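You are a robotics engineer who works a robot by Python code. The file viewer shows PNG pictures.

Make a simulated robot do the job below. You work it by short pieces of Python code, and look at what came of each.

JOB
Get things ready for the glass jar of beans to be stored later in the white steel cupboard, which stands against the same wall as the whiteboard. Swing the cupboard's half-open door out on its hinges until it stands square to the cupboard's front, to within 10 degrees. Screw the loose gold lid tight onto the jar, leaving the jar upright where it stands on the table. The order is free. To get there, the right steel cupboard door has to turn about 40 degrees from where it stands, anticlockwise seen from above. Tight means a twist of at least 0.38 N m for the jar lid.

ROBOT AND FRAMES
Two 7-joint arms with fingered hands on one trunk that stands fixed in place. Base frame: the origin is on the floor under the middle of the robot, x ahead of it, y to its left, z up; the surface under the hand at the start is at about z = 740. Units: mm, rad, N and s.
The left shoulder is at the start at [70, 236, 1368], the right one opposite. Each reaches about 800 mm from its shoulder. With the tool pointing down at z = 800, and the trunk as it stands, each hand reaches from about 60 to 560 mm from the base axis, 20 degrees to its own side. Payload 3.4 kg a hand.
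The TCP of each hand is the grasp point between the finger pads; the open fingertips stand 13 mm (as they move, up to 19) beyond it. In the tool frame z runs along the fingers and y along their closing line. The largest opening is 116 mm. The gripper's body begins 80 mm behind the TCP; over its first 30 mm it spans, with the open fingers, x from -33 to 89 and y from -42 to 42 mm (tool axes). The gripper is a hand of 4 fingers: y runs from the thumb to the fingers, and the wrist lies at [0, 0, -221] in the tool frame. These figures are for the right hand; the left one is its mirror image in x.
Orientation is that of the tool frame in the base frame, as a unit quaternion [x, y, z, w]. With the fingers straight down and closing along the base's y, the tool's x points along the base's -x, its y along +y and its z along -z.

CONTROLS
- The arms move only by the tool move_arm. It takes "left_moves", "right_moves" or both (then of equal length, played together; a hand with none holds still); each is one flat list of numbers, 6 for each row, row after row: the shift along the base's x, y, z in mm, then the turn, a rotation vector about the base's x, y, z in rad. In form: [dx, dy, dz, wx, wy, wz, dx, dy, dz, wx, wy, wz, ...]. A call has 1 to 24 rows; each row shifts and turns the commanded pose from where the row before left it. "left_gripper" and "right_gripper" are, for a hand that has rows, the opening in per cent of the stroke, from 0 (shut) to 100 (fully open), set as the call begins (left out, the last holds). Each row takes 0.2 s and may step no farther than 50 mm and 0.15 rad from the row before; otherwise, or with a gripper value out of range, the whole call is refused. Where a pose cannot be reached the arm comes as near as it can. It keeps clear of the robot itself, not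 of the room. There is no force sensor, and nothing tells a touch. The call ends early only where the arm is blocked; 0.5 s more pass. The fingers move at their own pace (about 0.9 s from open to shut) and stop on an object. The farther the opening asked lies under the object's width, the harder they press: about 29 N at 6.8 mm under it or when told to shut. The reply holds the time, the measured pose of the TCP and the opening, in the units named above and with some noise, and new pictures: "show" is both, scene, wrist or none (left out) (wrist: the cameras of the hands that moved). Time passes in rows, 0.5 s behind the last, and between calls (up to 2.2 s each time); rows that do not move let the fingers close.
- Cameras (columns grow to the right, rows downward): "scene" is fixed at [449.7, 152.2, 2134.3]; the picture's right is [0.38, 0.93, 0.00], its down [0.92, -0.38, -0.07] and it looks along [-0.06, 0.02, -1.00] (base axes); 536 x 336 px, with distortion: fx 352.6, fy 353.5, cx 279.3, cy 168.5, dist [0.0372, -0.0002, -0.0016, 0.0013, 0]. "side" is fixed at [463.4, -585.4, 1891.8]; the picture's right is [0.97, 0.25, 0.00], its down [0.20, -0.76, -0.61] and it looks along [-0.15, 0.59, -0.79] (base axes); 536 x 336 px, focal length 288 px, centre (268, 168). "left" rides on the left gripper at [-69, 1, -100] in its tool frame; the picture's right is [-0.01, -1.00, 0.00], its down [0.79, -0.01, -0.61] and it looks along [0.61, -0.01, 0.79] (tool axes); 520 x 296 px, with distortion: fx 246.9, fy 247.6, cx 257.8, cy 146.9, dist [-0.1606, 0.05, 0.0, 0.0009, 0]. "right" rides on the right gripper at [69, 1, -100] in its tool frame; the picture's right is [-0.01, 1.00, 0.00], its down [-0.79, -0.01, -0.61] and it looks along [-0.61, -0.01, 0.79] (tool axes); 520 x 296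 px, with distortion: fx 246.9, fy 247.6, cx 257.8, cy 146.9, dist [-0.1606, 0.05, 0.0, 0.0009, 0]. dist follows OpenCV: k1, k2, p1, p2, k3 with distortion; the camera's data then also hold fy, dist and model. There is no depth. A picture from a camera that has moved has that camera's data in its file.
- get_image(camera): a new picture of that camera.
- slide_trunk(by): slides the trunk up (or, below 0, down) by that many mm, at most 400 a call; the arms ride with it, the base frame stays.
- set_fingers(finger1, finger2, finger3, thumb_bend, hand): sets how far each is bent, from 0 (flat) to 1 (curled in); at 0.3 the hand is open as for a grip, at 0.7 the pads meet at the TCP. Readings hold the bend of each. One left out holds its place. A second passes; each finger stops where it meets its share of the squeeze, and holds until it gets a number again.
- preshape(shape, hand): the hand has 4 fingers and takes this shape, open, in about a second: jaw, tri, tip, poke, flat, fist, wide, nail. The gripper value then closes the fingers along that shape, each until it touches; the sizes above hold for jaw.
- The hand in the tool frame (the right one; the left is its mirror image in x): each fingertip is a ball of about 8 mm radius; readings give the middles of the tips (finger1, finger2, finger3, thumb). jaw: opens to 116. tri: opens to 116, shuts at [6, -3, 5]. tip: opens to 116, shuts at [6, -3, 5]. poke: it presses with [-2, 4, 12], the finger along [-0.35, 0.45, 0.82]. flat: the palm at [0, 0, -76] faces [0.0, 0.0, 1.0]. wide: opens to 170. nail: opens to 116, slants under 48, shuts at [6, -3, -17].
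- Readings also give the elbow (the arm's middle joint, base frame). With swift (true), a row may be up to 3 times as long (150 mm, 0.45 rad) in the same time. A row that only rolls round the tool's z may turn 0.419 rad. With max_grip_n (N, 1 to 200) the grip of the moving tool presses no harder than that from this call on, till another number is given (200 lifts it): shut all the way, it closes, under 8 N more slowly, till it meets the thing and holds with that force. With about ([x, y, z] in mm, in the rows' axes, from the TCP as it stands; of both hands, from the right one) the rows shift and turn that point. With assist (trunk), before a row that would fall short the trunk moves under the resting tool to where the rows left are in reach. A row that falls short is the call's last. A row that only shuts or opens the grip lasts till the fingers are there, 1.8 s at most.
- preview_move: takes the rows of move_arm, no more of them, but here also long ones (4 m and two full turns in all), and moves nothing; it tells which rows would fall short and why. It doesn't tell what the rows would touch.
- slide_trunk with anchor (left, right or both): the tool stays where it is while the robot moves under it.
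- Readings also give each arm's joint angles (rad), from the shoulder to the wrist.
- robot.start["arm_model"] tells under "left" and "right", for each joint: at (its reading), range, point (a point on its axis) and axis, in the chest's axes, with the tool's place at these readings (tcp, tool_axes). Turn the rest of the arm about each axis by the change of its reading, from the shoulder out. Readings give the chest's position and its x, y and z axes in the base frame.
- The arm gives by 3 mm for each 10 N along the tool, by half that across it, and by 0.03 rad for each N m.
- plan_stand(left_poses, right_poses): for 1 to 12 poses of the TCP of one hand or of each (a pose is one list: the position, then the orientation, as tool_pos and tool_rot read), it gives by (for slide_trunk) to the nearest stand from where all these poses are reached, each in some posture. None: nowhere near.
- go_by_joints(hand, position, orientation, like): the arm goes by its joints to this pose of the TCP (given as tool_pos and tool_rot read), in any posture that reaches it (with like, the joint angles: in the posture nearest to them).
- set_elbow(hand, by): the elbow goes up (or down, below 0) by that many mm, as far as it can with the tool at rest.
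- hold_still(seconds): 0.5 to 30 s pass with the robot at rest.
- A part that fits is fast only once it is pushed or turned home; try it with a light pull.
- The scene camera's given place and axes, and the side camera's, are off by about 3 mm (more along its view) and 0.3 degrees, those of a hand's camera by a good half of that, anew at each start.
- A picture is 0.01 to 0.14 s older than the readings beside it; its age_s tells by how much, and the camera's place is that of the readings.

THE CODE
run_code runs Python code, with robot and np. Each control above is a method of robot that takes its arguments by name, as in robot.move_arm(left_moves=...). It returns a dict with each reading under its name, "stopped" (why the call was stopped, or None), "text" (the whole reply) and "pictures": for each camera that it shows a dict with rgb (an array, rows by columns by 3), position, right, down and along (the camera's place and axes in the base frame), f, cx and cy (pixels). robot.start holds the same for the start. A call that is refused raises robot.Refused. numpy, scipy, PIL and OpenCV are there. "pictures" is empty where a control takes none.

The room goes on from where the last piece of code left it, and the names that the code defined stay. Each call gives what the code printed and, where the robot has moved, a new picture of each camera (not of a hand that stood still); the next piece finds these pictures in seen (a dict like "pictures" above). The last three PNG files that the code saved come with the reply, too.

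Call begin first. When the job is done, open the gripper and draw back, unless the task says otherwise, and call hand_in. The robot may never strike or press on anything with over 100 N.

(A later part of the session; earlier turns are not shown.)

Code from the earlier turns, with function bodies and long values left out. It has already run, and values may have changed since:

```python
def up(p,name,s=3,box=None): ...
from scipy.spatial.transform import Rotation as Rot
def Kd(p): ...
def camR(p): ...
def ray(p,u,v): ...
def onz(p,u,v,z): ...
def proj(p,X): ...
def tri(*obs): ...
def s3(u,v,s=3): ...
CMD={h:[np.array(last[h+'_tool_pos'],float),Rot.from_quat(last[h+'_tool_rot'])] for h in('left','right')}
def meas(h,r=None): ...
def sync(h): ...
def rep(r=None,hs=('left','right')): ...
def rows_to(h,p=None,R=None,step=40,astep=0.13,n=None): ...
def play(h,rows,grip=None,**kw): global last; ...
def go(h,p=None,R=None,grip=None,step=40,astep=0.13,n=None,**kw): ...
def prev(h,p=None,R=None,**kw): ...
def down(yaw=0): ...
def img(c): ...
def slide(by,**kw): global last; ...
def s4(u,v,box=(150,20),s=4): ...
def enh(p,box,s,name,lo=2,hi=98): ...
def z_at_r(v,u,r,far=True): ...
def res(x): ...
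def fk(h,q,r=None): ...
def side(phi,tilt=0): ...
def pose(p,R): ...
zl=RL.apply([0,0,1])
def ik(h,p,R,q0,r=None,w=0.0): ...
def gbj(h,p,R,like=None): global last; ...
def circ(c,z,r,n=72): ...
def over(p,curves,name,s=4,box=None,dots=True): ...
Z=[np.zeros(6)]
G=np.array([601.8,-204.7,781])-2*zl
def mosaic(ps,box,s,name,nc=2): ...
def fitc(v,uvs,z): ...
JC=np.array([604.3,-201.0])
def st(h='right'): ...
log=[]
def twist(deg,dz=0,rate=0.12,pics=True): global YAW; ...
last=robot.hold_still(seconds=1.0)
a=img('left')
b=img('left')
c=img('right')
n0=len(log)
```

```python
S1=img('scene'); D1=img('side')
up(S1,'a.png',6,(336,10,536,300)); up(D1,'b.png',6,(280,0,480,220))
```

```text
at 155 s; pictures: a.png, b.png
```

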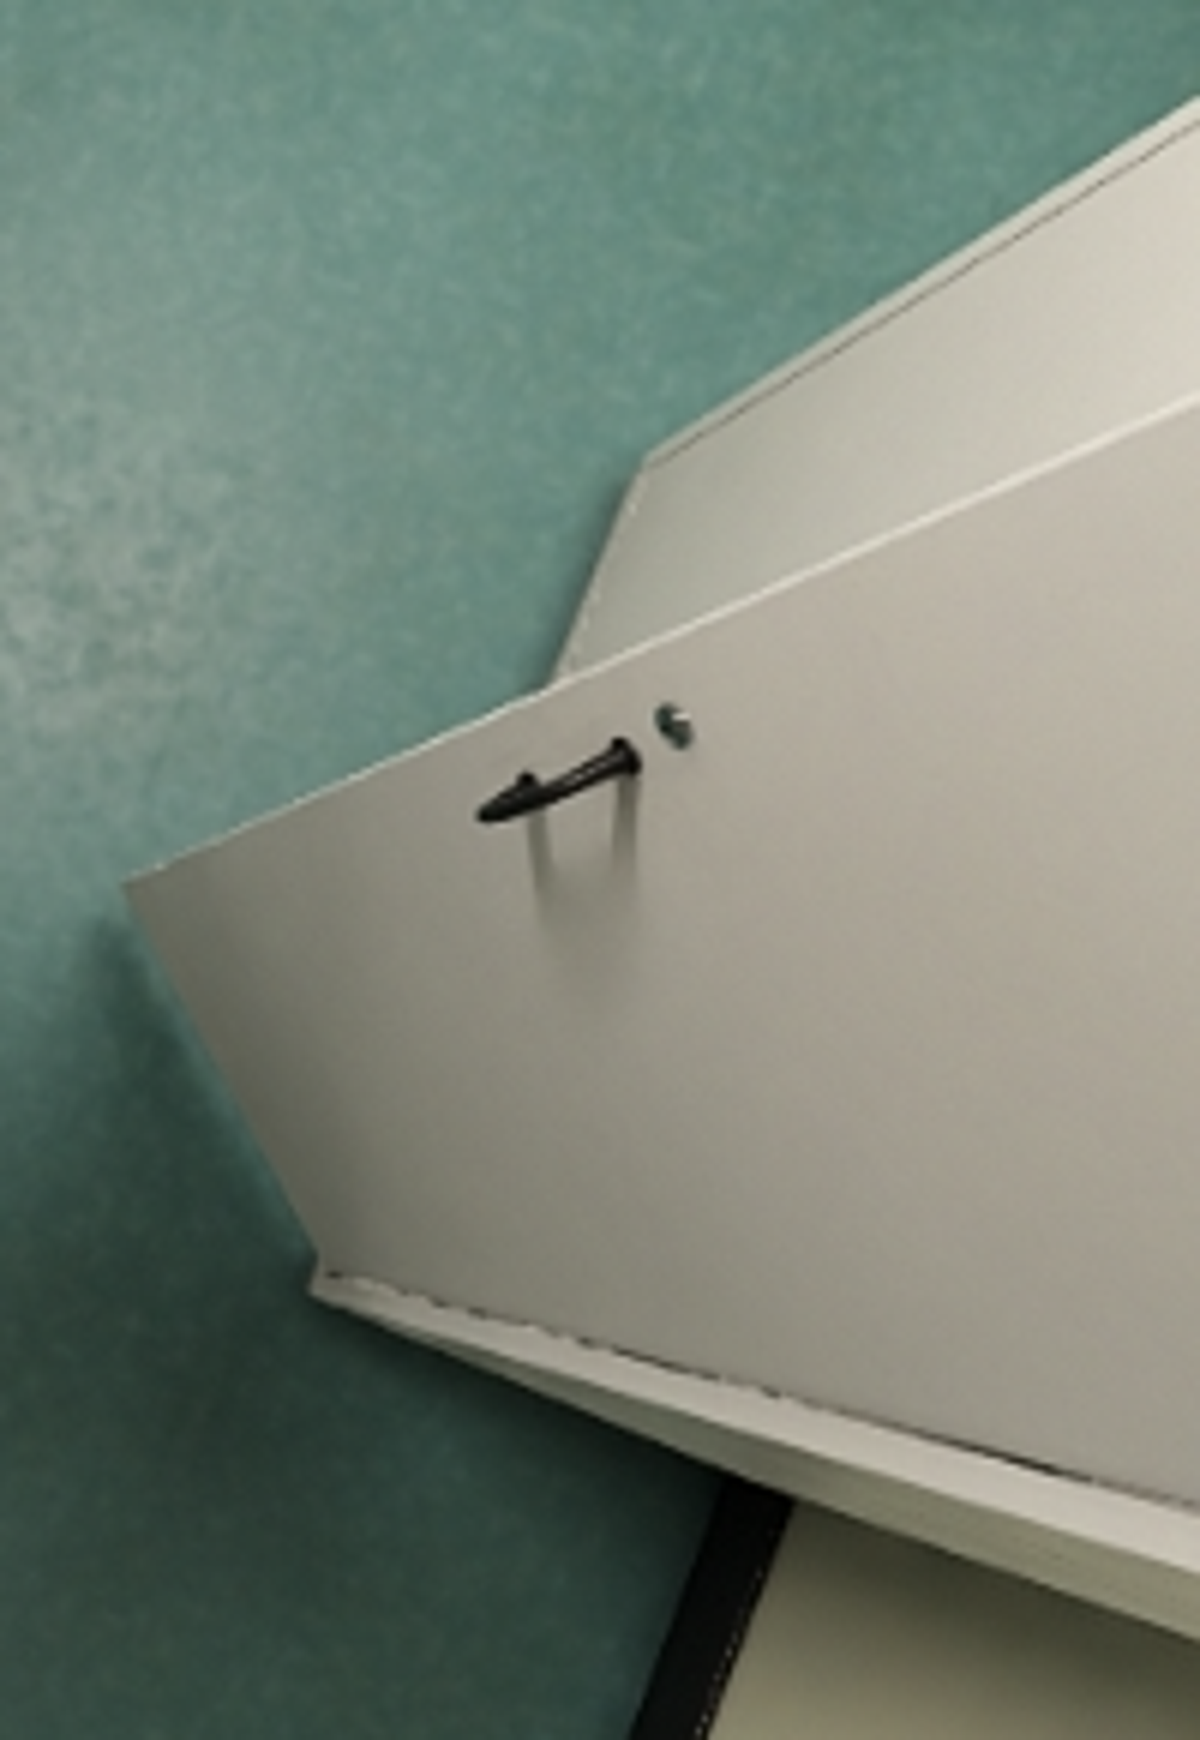

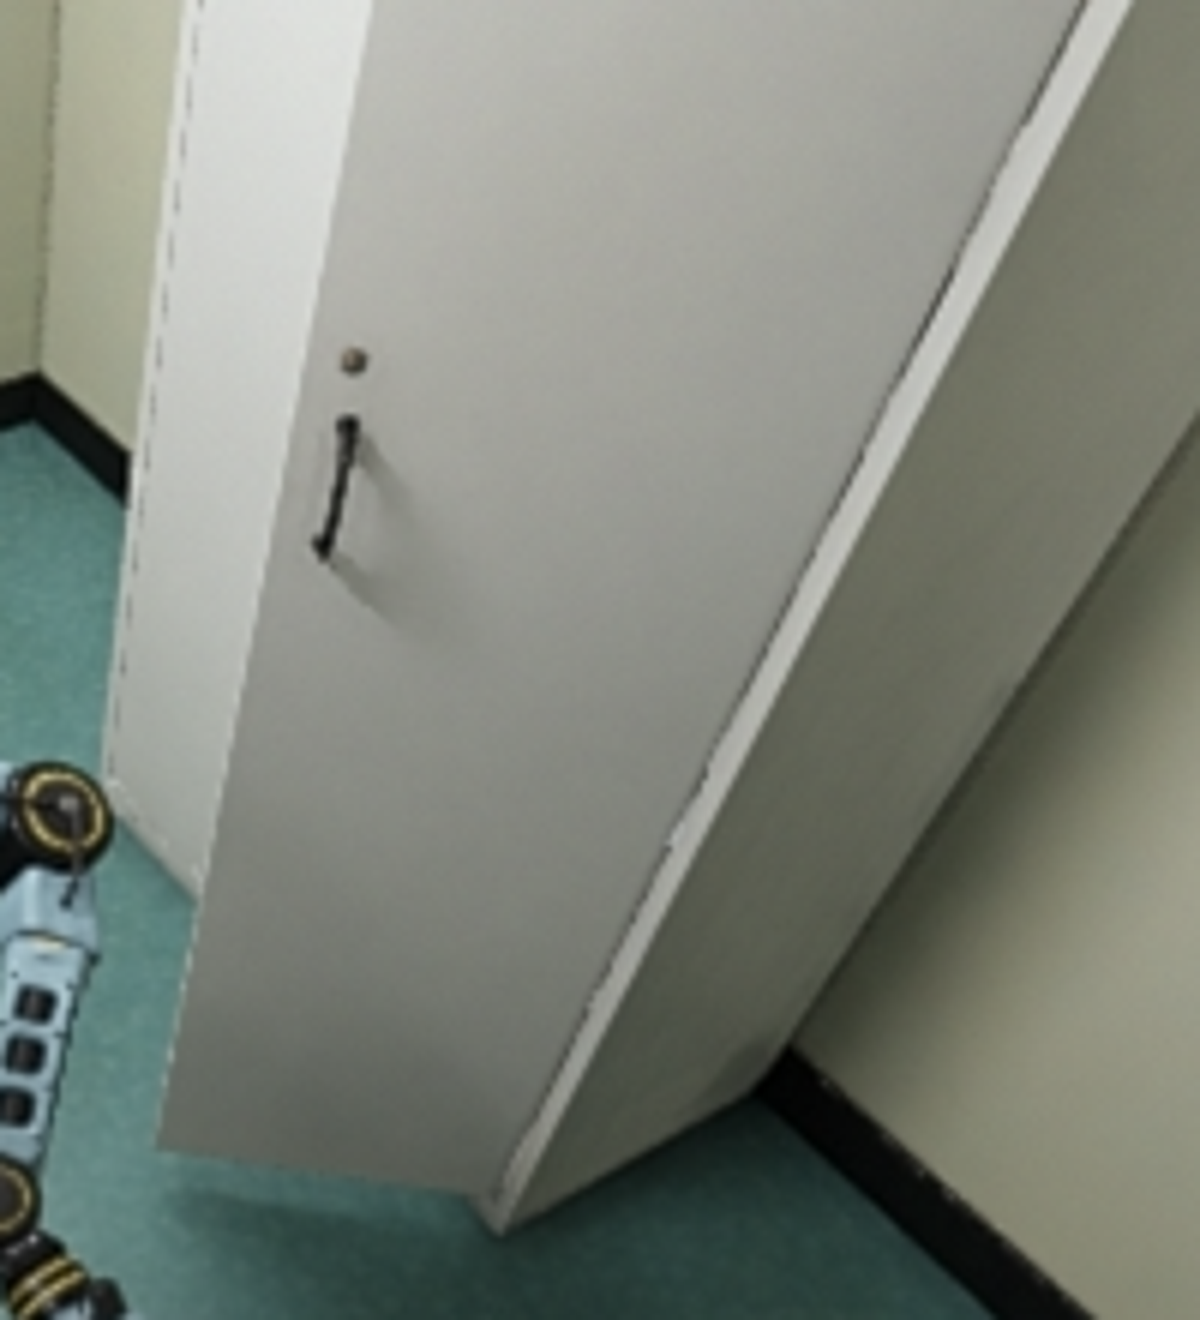

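```python
sS=lambda u,v:(S1,*s4(u,v,(336,10),6)); sD=lambda u,v:(D1,*s4(u,v,(280,0),6))
print('free bottom',tri(sS(122,885),sD(159,1148)))
print('hinge bottom',tri(sS(328,1274),sD(494,1196)))
print('carcass corner',tri(sS(308,1296),sD(500,1236)))
print('lock',tri(sS(675,726),sD(353,361)))
print('handle top foot',tri(sS(620,748),sD(348,424)))
print('handle bot foot',tri(sS(526,781),sD(321,545)))
print('left corner',onz(*sS(642,462),0),onz(*sS(550,682),0),onz(*sD(195,910),0),onz(*sD(120,825),0))
print('side bottom',onz(*sD(500,1236),0),onz(*sD(752,1095),0))
print('wall',onz(*sD(752,1095),0),onz(*sD(990,1318),0),onz(*sS(720,1480),0),onz(*sS(630,1738),0))
def vline(obsA,obsB):
    # vertical line from pixels in two cameras -> xy
    A=[];b=[]
    for o in obsA+obsB:
        p,r=ray(*o); n=np.array([-r[1],r[0]]); n/=np.linalg.norm(n); A.append(n); b.append(n@p[:2])
    return np.linalg.lstsq(np.array(A),np.array(b),rcond=None)[0]
print('free edge',vline([sS(550,692),sS(1195,404)],[sD(372,5),sD(250,660)]))
print('hinge edge',vline([sS(780,1394),sS(1195,1505)],[sD(1085,3),sD(750,682)]))
```

```text
free bottom (array([436.35, 646.26,  63.3 ]), [3.2, 3.2])
hinge bottom (array([853.68, 681.09,  63.3 ]), [1.5, 1.5])
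carcass corner (array([879.81, 672.13,  -7.66]), [1.7, 1.7])
lock (array([ 471.63,  647.82, 1157.92]), [0.6, 0.6])
handle top foot (array([ 475.21,  645.59, 1106.17]), [3.3, 3.3])
handle bot foot (array([474.76, 647.9 , 990.06]), [3.2, 3.2])
left corner [ 237.12 1313.29    0.  ] [ 407.59 1139.02    0.  ] [ 417.59 1108.25   -0.  ] [ 280.52 1248.17   -0.  ]
side bottom [876.44 666.91   0.  ] [1189.22  971.83    0.  ]
wall [1189.22  971.83    0.  ] [1459.75  700.69    0.  ] [1194.56  969.84    0.  ] [1386.55  786.58    0.  ]
free edge [444.67 305.19]
hinge edge [859.21 689.67]
at 155 s; pictures: none, as the robot has not moved
```

```python
H=np.array([854,681.]); E=np.array([436.4,646.3]); 
u=(H-E)/np.linalg.norm(H-E); nin=np.array([-u[1],u[0]]); phi0=np.degrees(np.arctan2(u[1],u[0])); print(phi0)
ZD=880
def wp(az,r,phi,z=ZD):
    R=side(phi,0); w=np.array([70+r*np.cos(np.radians(az)),236+r*np.sin(np.radians(az)),z]); return w+221*R.apply([0,0,1]),R
edge=np.r_[E+10*nin,ZD]
W=[wp(-20,360,-42),wp(15,350,-38),wp(50,360,-28),wp(80,390,-15),(edge-110*np.r_[u,0],side(phi0)),(edge+20*np.r_[u,0],side(phi0))]
for a in (10,20,30,40):
    Rz=Rot.from_euler('z',a,degrees=True); W.append((np.r_[H,0]+Rz.apply(W[5][0]-np.r_[H,0]),Rz*W[5][1]))
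def path_rows(h,W):
    p0,R0=CMD[h]; rows=[]
    for p,R in W:
        rows.append(np.r_[p-p0,(R*R0.inv()).as_rotvec()]); p0,R0=p,R
    return rows
for p,R in W: print(p)
print(robot.preview_move(left_moves=[float(x) for r in path_rows('left',W) for x in r])['text'])
q=np.array(last['left_joint angles'])
for p,R in W:
    q,e=ik('left',p,R,q); print(q,round(e,4),fk('left',q)[0][3])
```

```text
4.750015789673941
[572.52 -35.01 880.  ]
[582.22 190.53 880.  ]
[496.53 408.02 880.  ]
[351.19 562.88 880.  ]
[325.95 647.16 880.  ]
[455.5  657.92 880.  ]
[465.56 589.07 880.  ]
[487.43 523.02 880.  ]
[520.43 461.77 880.  ]
[563.57 407.17 880.  ]
every row is in reach
left fingertips at the last pose, as now bent (base frame): [[521.0, 457.0, 899.0], [521.0, 457.0, 861.0], [614.0, 363.0, 861.0], [614.0, 363.0, 899.0]]
[ 1.12  0.68 -1.56  1.86  2.43  0.5   0.34] 0.0 [278.91 382.7  940.28]
[ 1.34  1.25 -1.82  1.89  1.44  0.41  1.48] 0.0001 [ 179.68  483.85 1007.58]
[ 1.14  1.77 -1.72  1.84  0.84  0.68  2.11] 0.0 [  45.85  507.4  1046.73]
[ 1.08  2.11 -1.91  1.7   0.81  1.05  2.21] 0.0 [ -37.64  481.87 1087.84]
[ 1.18  2.19 -1.99  1.68  1.04  0.89  2.09] 0.0 [ -60.69  471.67 1081.73]
[ 1.27  1.86 -1.9   1.47  1.14  0.69  2.06] 0.0 [  18.68  503.6  1046.5 ]
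[ 1.24  1.92 -1.86  1.89  1.89  0.65  1.24] 0.0 [   3.68  499.96 1054.6 ]
[ 1.23  1.78 -1.83  2.12  2.43  0.96  0.68] 0.0 [  40.46  506.93 1043.18]
[ 1.25  1.46 -1.79  2.14  2.71  1.38  0.44] 0.0 [ 122.67  502.52 1016.04]
[ 1.08  1.09 -1.51  1.95  2.81  1.68  0.27] 0.0 [205.5  462.56 969.51]
at 155 s; pictures: scene, side
```

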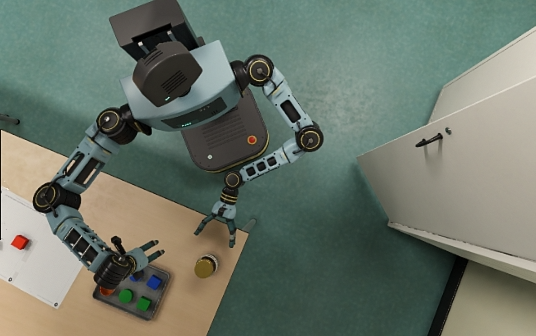

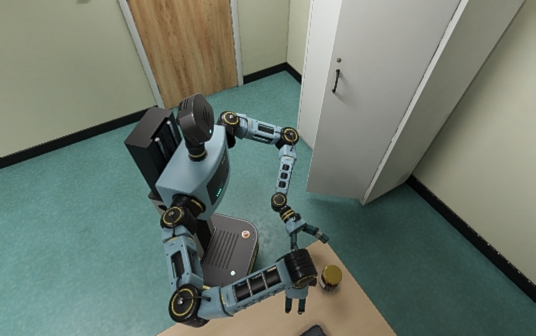

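```python
go('left',[505,-100,885])
for p,R in W[:5]:
    if not go('left',p,R,step=35): break
    rep(hs=['left'])
v=img('left'); up(v,'a.png',3)
```

```text
t 157.0 stopped None chest [3.1, -1.7, 1038.3]
  left [572.4 -33.7 879.1] dpos [-0.12  1.31 -0.9 ] drot(mrad) [-0.11  7.62 -4.86] gap 116.0 q [1.155, 0.679, -1.593, 1.868, 2.442, 0.517, 0.351] elbow [280.6, 386.6, 945.0]
t 159.2 stopped None chest [1.7, -0.5, 1037.7]
  left [582.5 190.7 880. ] dpos [ 0.28  0.17 -0.  ] drot(mrad) [ 2.72  3.55 -0.85] gap 116.0 q [0.948, 1.248, -1.36, 1.901, 1.311, 0.295, 1.518] elbow [167.0, 487.2, 977.6]
t 162.0 stopped None chest [1.2, -0.1, 1037.7]
  left [497.8 407.4 880.3] dpos [ 1.27 -0.62  0.3 ] drot(mrad) [-2.75  6.51 -4.01] gap 116.0 q [0.831, 1.768, -1.45, 1.854, 0.923, 0.717, 2.056] elbow [54.0, 512.8, 1059.6]
t 164.0 stopped None chest [1.5, 1.2, 1040.0]
  left [351.9 561.8 879.9] dpos [ 0.71 -1.08 -0.1 ] drot(mrad) [-2.07  5.98 -2.  ] gap 116.0 q [0.806, 2.087, -1.778, 1.724, 0.969, 1.141, 2.114] elbow [-13.6, 487.6, 1108.7]
t 165.3 stopped None chest [1.3, 0.8, 1039.6]
  left [326.7 646.6 878.8] dpos [ 0.75 -0.56 -1.2 ] drot(mrad) [-2.88  1.3  -3.68] gap 116.0 q [0.901, 2.14, -1.88, 1.7, 1.227, 1.021, 2.009] elbow [-34.2, 480.2, 1109.7]
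at 165 s; pictures: scene, left, side, a.png
```

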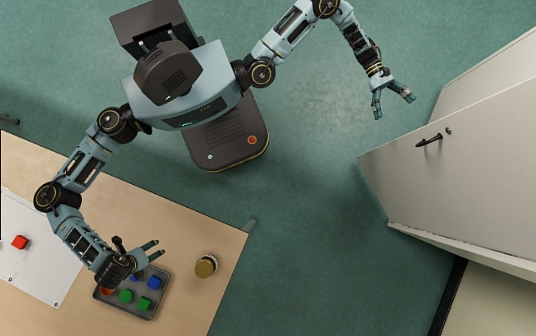

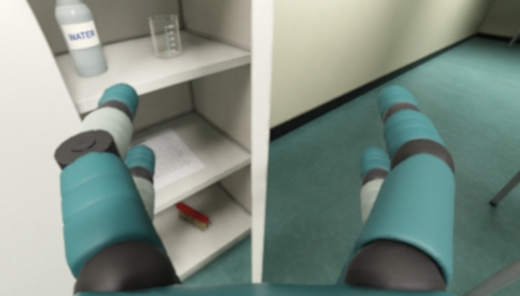

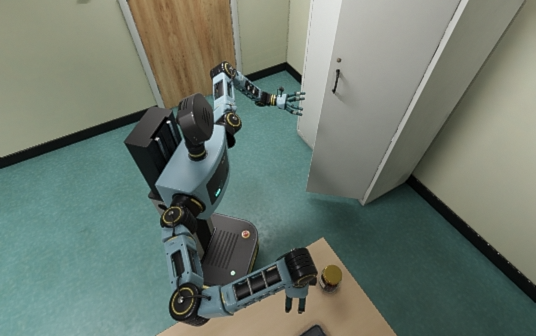

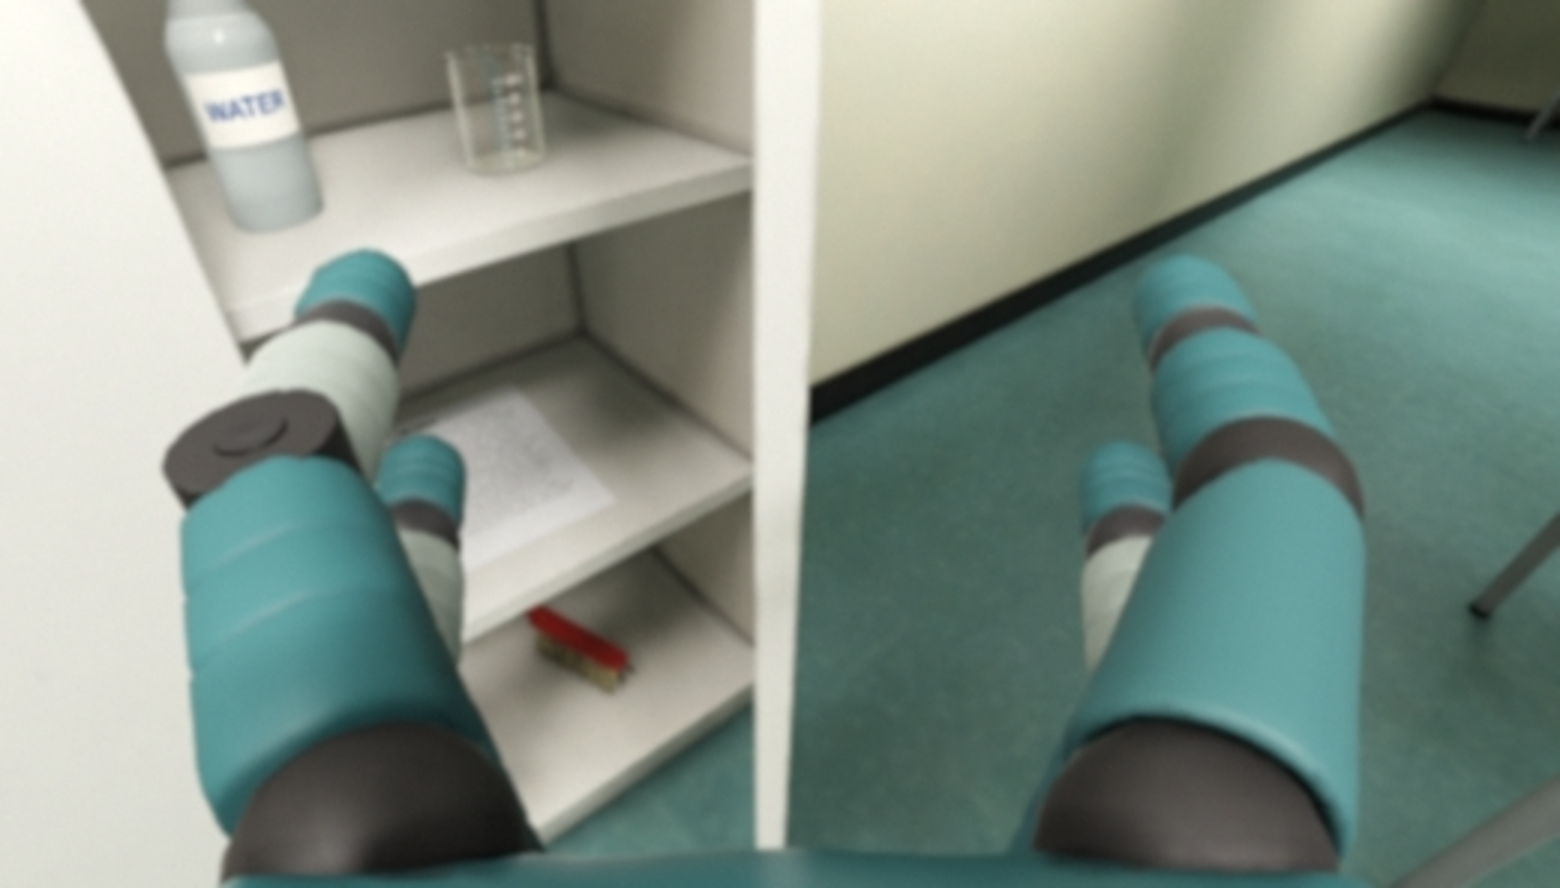

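```python
def onplane(p,uv,P,n):
    o,r=ray(p,*uv); return o+r*((P-o)@n)/(r@n)
U=np.r_[u,0]; N=np.r_[nin,0]; E3=np.r_[E,0]
for uv in [(753,10),(822,10),(753,400),(809,400),(756,830),(786,830)]:
    X=onplane(v,s3(*uv),E3,U); print(uv,X,(X-E3)@N)
go('left',edge-50*U,step=20); v2=img('left')
go('left',edge+25*U,step=15); rep(hs=['left']); v3=img('left')
up(v2,'a.png',3); up(v3,'b.png',3)
```

```text
(753, 10) [435.12 661.72 926.15] 15.475539192858772
(822, 10) [436.56 644.33 926.4 ] -1.97396544778453
(753, 400) [435.1  661.97 806.75] 15.720540901201643
(809, 400) [436.66 643.13 806.96] -3.1808059502757247
(756, 830) [435.06 662.4  480.74] 16.153849738603135
(786, 830) [436.63 643.5  480.96] -2.8145213161549156
t 168.4 stopped None chest [2.6, 0.8, 1038.7]
  left [461.7 657.6 879.3] dpos [ 1.21 -0.74 -0.7 ] drot(mrad) [-4.3   1.24 -2.27] gap 116.0 q [0.939, 1.838, -1.653, 1.485, 1.278, 0.749, 2.007] elbow [32.8, 507.9, 1067.7]
at 168 s; pictures: scene, left, side, a.png, b.png
```

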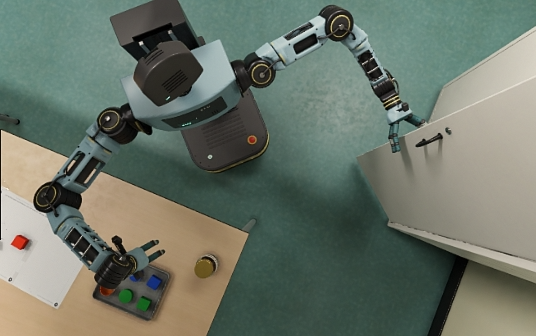

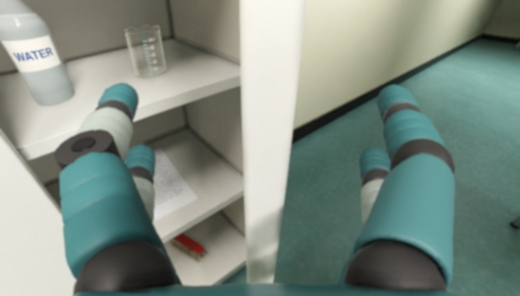

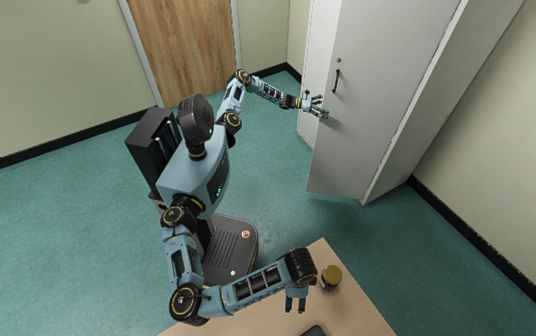

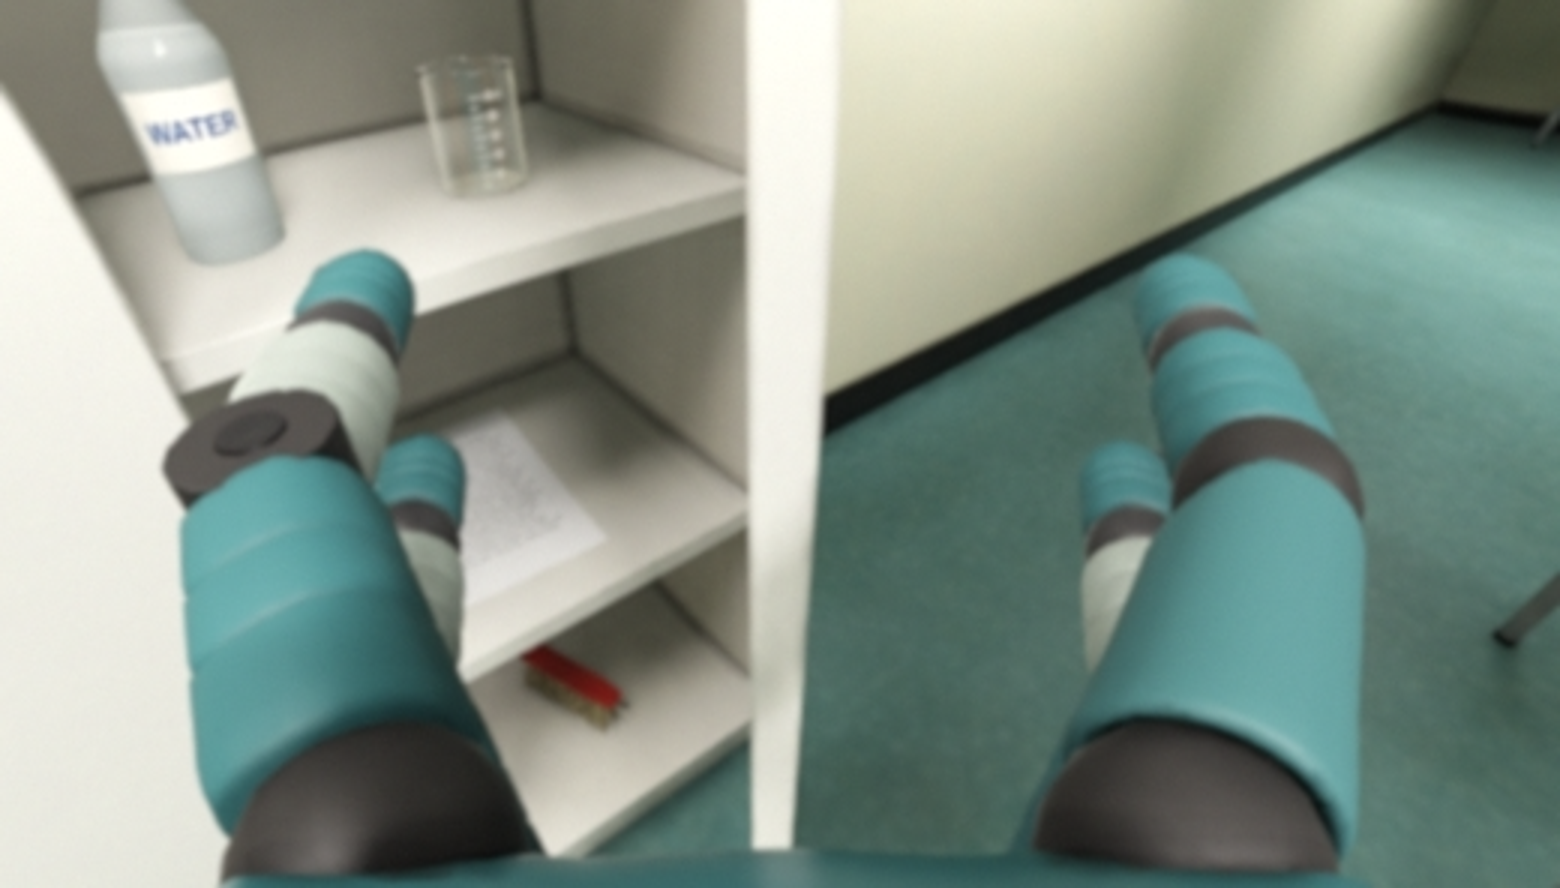

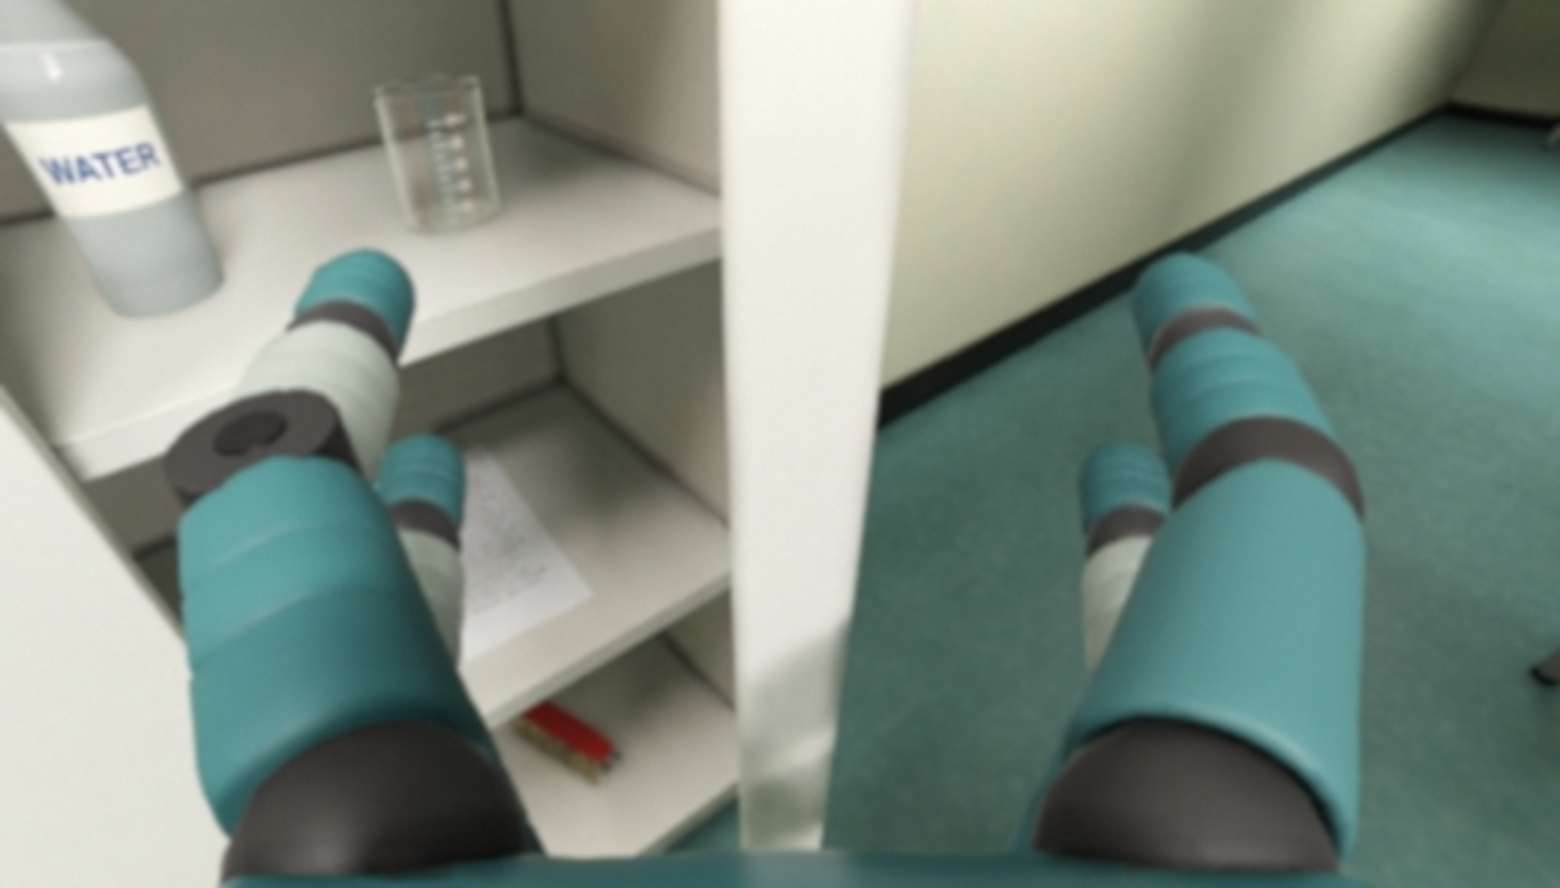

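```python
go('left',CMD['left'][0]-2.5*N)
play('left',Z*3,grip=30); play('left',Z*5,grip=0,max_grip_n=6); play('left',Z*2,grip=0,max_grip_n=12)
rep(hs=['left']); print(last['left_fingertips'])
H3=np.r_[H,0]; SW=0
def swing(deg,per=1.25):
    global SW
    n=int(np.ceil(abs(deg)/per)); Rz=Rot.from_euler('z',deg/n,degrees=True); p=CMD['left'][0].copy(); rows=[]
    for i in range(n):
        p2=H3+Rz.apply(p-H3); rows.append(np.r_[p2-p,Rz.as_rotvec()]); p=p2
    ok=play('left',rows+Z); SW+=deg
    p,R=meas('left'); print('swing',SW,'dev in tool',R.inv().apply(p-CMD['left'][0]),'tips',last['left_fingertips']); rep(hs=['left'])
    return ok
swing(4); swing(6)
up(img('left'),'a.png',2)
```

```text
t 173.9 stopped None chest [2.8, 0.8, 1038.7]
  left [461.6 654.8 879.3] dpos [ 0.91 -1.04 -0.7 ] drot(mrad) [-4.3   1.24  0.56] gap 14.2 q [0.942, 1.843, -1.655, 1.501, 1.29, 0.745, 1.99] elbow [31.2, 506.6, 1063.5]
[[-18.7, 14.5, 3.8], [19.3, 14.6, 4.7], [19.1, -15.0, 3.7], [-18.5, -14.9, 4.0]]
swing 4 dev in tool [ 0.9  -1.86  0.41] tips [[-18.7, 14.5, 3.8], [19.3, 14.6, 4.7], [19.1, -15.0, 3.7], [-18.5, -14.9, 4.0]]
t 175.3 stopped None chest [3.0, 0.7, 1038.7]
  left [464.1 626.7 879.1] dpos [ 0.69 -1.77 -0.9 ] drot(mrad) [-1.63  2.71  4.41] gap 14.4 q [0.998, 1.89, -1.684, 1.691, 1.538, 0.677, 1.693] elbow [18.2, 506.1, 1067.5]
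swing 10 dev in tool [ 0.3  -0.65 -0.  ] tips [[-18.7, 14.5, 3.8], [19.3, 14.6, 4.7], [19.1, -15.0, 3.7], [-18.5, -14.9, 4.0]]
t 177.0 stopped None chest [2.8, 0.8, 1040.8]
  left [471.2 587.3 879.7] dpos [ 0.16 -0.63 -0.3 ] drot(mrad) [-2.13  5.43  4.96] gap 14.4 q [1.105, 1.899, -1.752, 1.904, 1.946, 0.684, 1.222] elbow [9.9, 503.1, 1062.9]
at 177 s; pictures: scene, left, side, a.png
```

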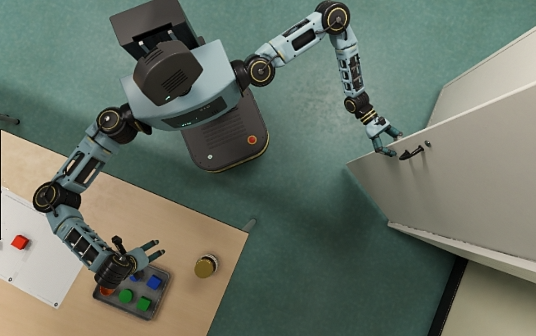

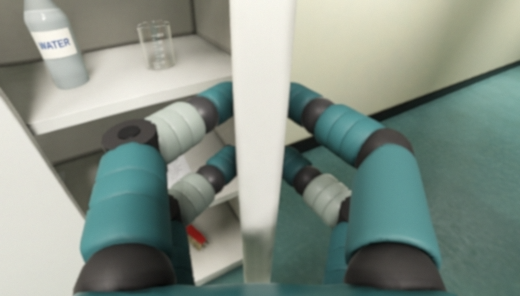

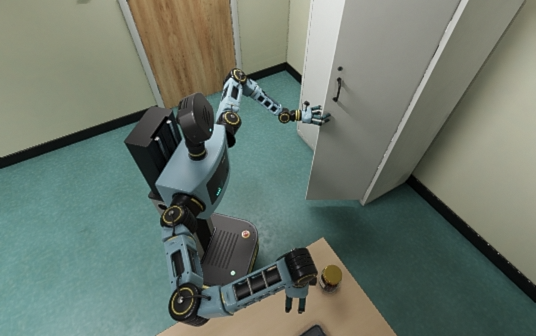

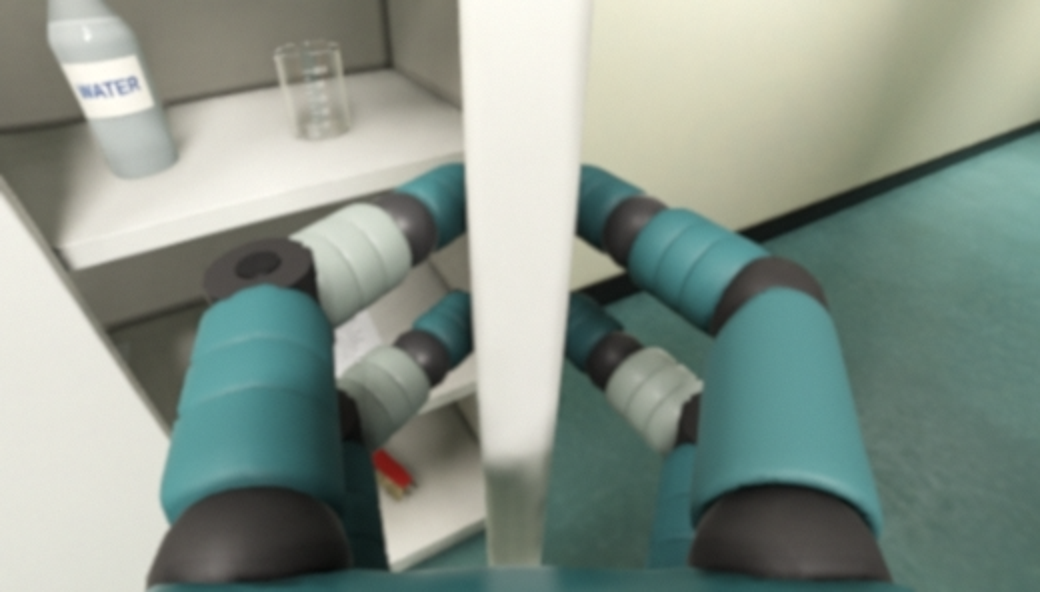

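```python
for d in (10,10,5,5):
    ok=swing(d)
    p,R=meas('left')
    if not ok or np.linalg.norm(p-CMD['left'][0])>6: break
S2=img('scene'); D2=img('side')
up(S2,'a.png',5,(286,10,536,300)); up(D2,'b.png',5,(260,0,480,260))
```

```text
swing 20 dev in tool [ 0.49 -0.97  1.3 ] tips [[-18.7, 14.5, 3.8], [19.3, 14.6, 4.7], [19.1, -15.0, 3.7], [-18.5, -14.9, 4.0]]
t 179.5 stopped None chest [2.6, 2.0, 1035.6]
  left [494.6 522.5 879.5] dpos [ 1.58 -0.34 -0.5 ] drot(mrad) [-3.97  4.92 -1.69] gap 14.4 q [1.091, 1.77, -1.682, 2.131, 2.471, 0.972, 0.67] elbow [45.6, 507.7, 1044.4]
swing 30 dev in tool [-1.01 -0.69  0.53] tips [[-18.7, 13.7, 5.5], [19.3, 14.6, 4.7], [19.1, -15.0, 3.7], [-18.3, -13.9, 3.9]]
t 181.7 stopped None chest [3.8, 0.5, 1034.7]
  left [526.8 462.3 881. ] dpos [ 0.84 -0.26  1.  ] drot(mrad) [-4.31  9.02  3.91] gap 14.3 q [1.112, 1.459, -1.621, 2.147, 2.731, 1.381, 0.394] elbow [122.9, 503.7, 1010.5]
swing 35 dev in tool [ 0.6  -0.43  0.36] tips [[-18.7, 13.7, 5.5], [19.3, 14.6, 4.7], [19.1, -15.0, 3.7], [-18.3, -13.9, 3.9]]
t 182.9 stopped None chest [3.9, 0.2, 1034.7]
  left [546.8 434.7 879.4] dpos [ 0.55 -0.1  -0.6 ] drot(mrad) [-1.44  3.99  2.08] gap 14.3 q [1.121, 1.276, -1.587, 2.073, 2.793, 1.55, 0.323] elbow [166.2, 487.7, 988.2]
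swing 40 dev in tool [ 0.19 -1.86  0.3 ] tips [[-18.7, 13.7, 5.5], [19.3, 14.6, 4.7], [19.1, -15.0, 3.7], [-18.3, -13.9, 3.9]]
t 184.2 stopped None chest [4.4, 0.8, 1033.4]
  left [570.4 407.8 879.8] dpos [ 1.52 -1.12 -0.2 ] drot(mrad) [-1.92  8.39 -1.9 ] gap 14.3 q [1.182, 1.084, -1.602, 1.951, 2.862, 1.691, 0.278] elbow [209.7, 464.7, 973.8]
at 184 s; pictures: scene, left, side, a.png, b.png
```

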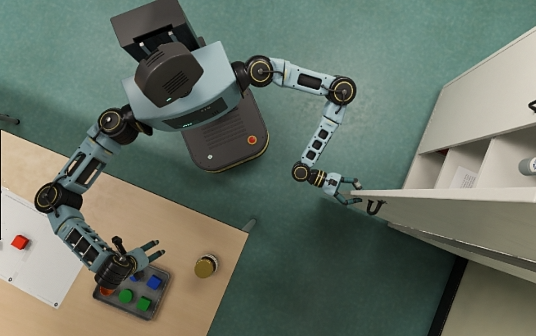

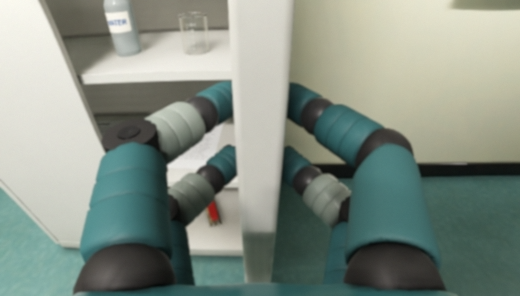

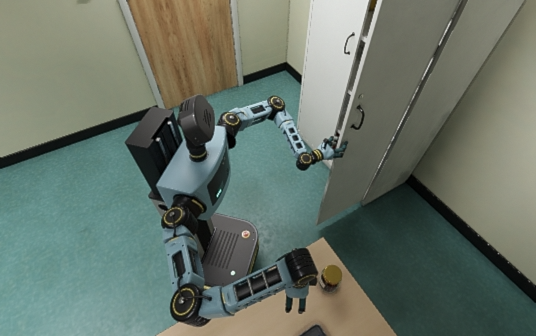

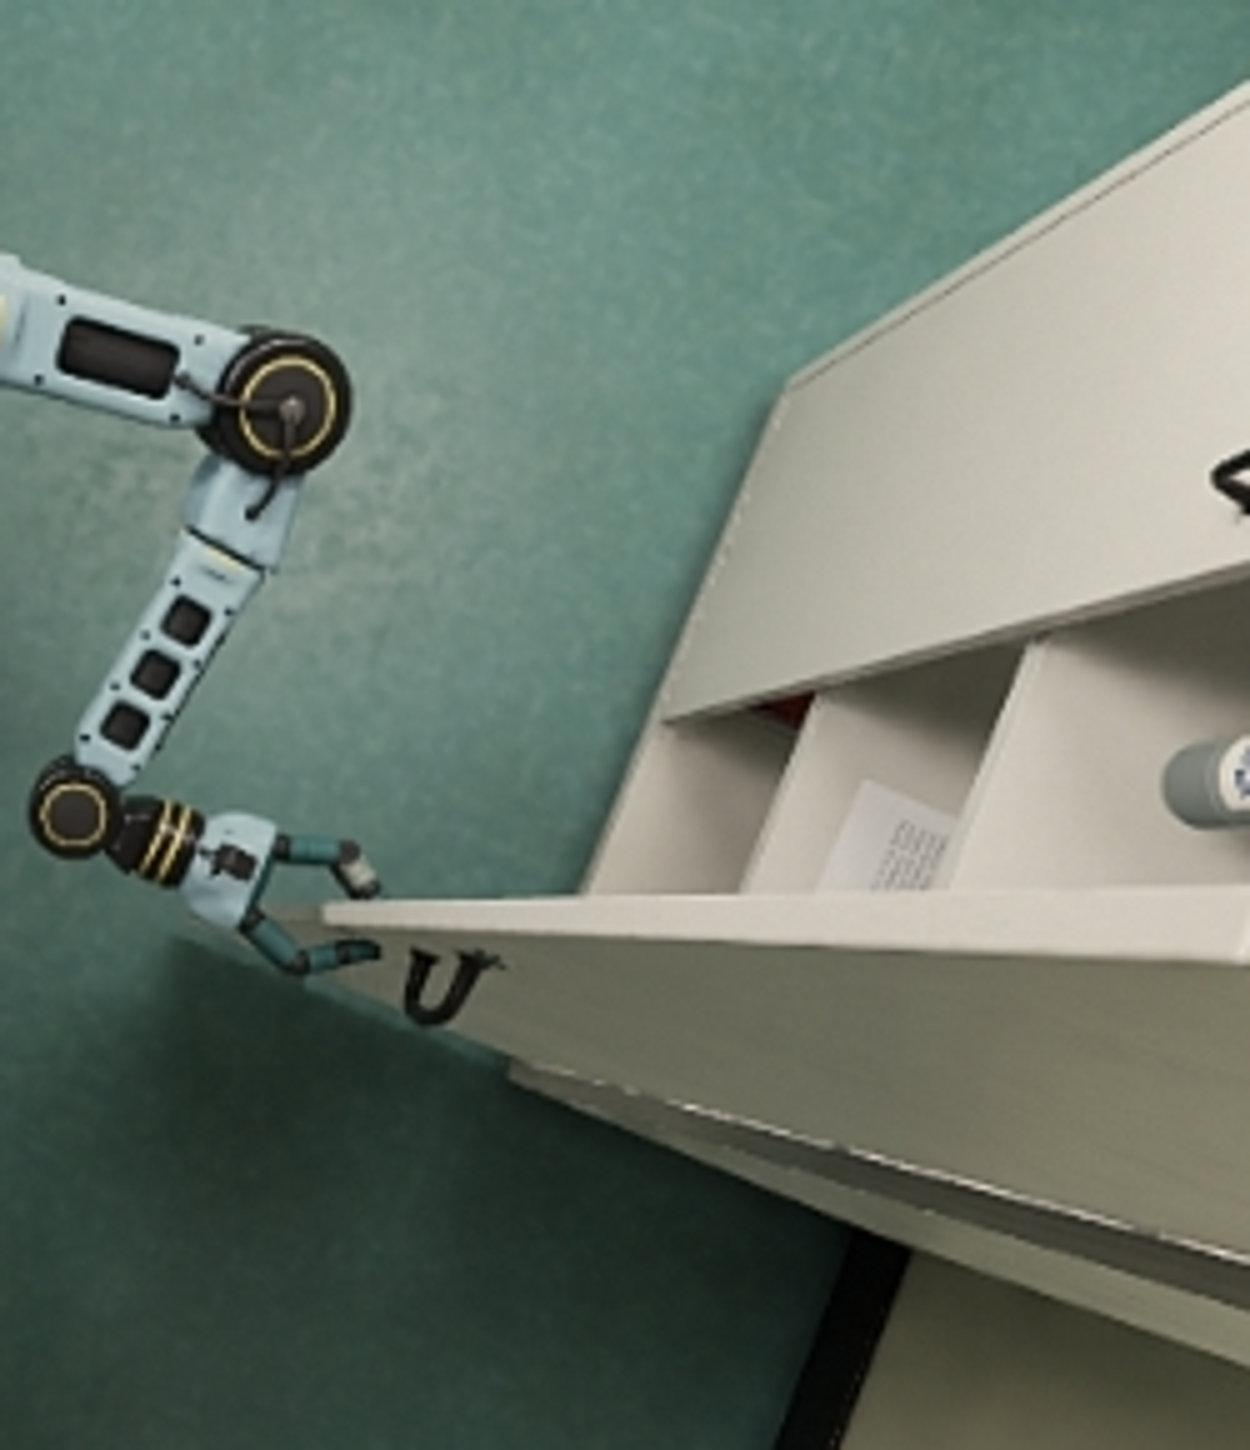

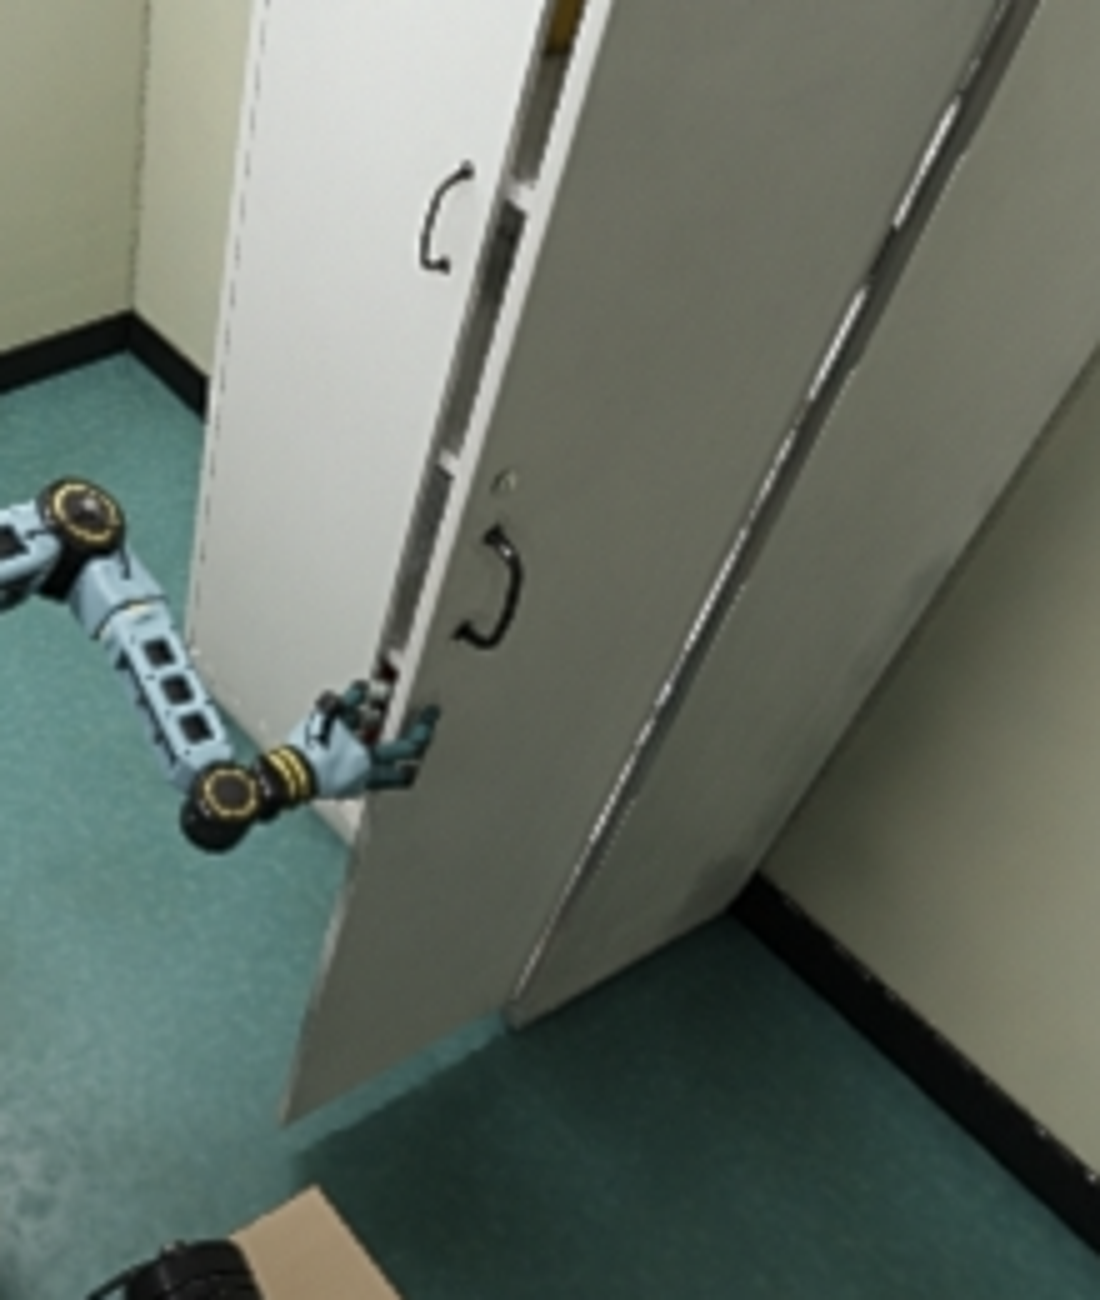

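```python
last=robot.hold_still(seconds=0.5)
play('left',Z*2,grip=25); play('left',Z*3,grip=80); rep(hs=['left'])
p0,R0=CMD['left']; zt=R0.apply([0,0,1])
W2=[(p0-70*zt,R0),(np.array([480,230,900.]),side(0))]
print(robot.preview_move(left_moves=[float(x) for r in path_rows('left',W2) for x in r])['text'])
```

```text
t 188.1 stopped None chest [2.9, -1.0, 1033.4]
  left [570.4 409.2 880.6] dpos [1.52 0.28 0.6 ] drot(mrad) [-3.23  7.85 -0.59] gap 93.1 q [1.178, 1.086, -1.602, 1.948, 2.861, 1.684, 0.281] elbow [212.8, 467.8, 975.6]
left hand would fall short: row 2 (row 2: joint 4 at its end (1 is at the shoulder); short by 8.0 mm and 0.035 rad; the last pose is in reach with the trunk moved by 50.0 mm; with assist the robot looks for a place from which the rows are in reach)
left fingertips at the last pose, as now bent (base frame): [[485.0, 283.0, 919.0], [485.0, 283.0, 881.0], [484.0, 175.0, 881.0], [485.0, 175.0, 918.0]]
at 188 s; pictures: scene, left, side
```

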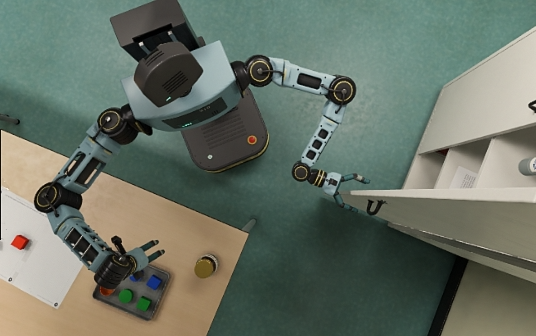

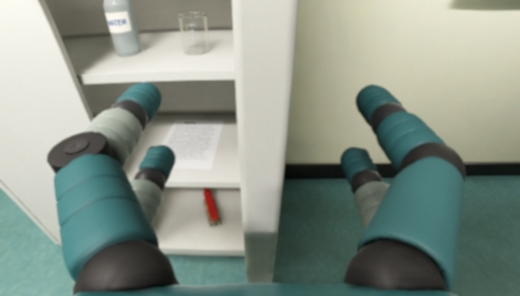

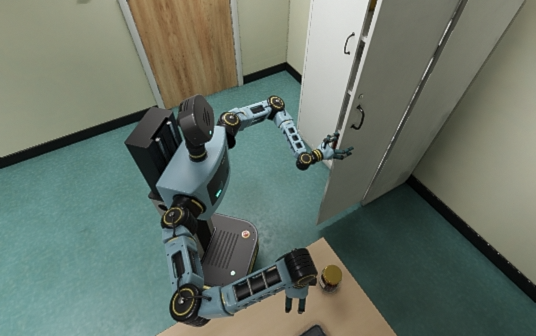

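```python
W2=[(p0-80*zt,R0),(np.array([500,260,880.]),side(25)),(np.array([520,140,880.]),side(0))]
t=robot.preview_move(left_moves=[float(x) for r in path_rows('left',W2) for x in r])['text']; print(t)
if t.startswith('every'):
    for p,R in W2:
        if not go('left',p,R,step=20): break
        rep(hs=['left'])
else:
    go('left',p0-70*zt,step=15); rep(hs=['left'])
last=robot.hold_still(seconds=3)
S2=img('scene'); D2=img('side')
up(S2,'a.png',5,(286,10,536,300)); up(D2,'b.png',5,(260,0,480,260))
```

```text
every row is in reach
left fingertips at the last pose, as now bent (base frame): [[525.0, 193.0, 899.0], [525.0, 193.0, 861.0], [524.0, 85.0, 861.0], [525.0, 85.0, 898.0]]
t 189.6 stopped None chest [2.7, -1.5, 1034.7]
  left [513.  351.6 880.4] dpos [ 0.94 -1.    0.4 ] drot(mrad) [ 0.54 -1.31  2.56] gap 93.1 q [0.89, 1.023, -1.368, 2.152, 2.683, 1.908, 0.138] elbow [200.6, 451.8, 934.4]
t 191.2 stopped None chest [2.7, 0.3, 1033.1]
  left [501.4 258.7 878.2] dpos [ 1.4 -1.3 -1.8] drot(mrad) [0.   0.   0.08] gap 93.1 q [0.684, 0.981, -1.276, 2.321, 2.487, 1.709, 0.023] elbow [186.8, 446.9, 902.6]
t 193.2 stopped None chest [2.8, 0.1, 1033.1]
  left [522.5 140.7 879.6] dpos [ 2.5  0.7 -0.4] drot(mrad) [4.24 2.83 4.24] gap 93.1 q [0.728, 0.887, -1.316, 2.295, 2.487, 1.337, -0.024] elbow [203.8, 430.2, 893.1]
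at 196 s; pictures: scene, left, side, a.png, b.png
```

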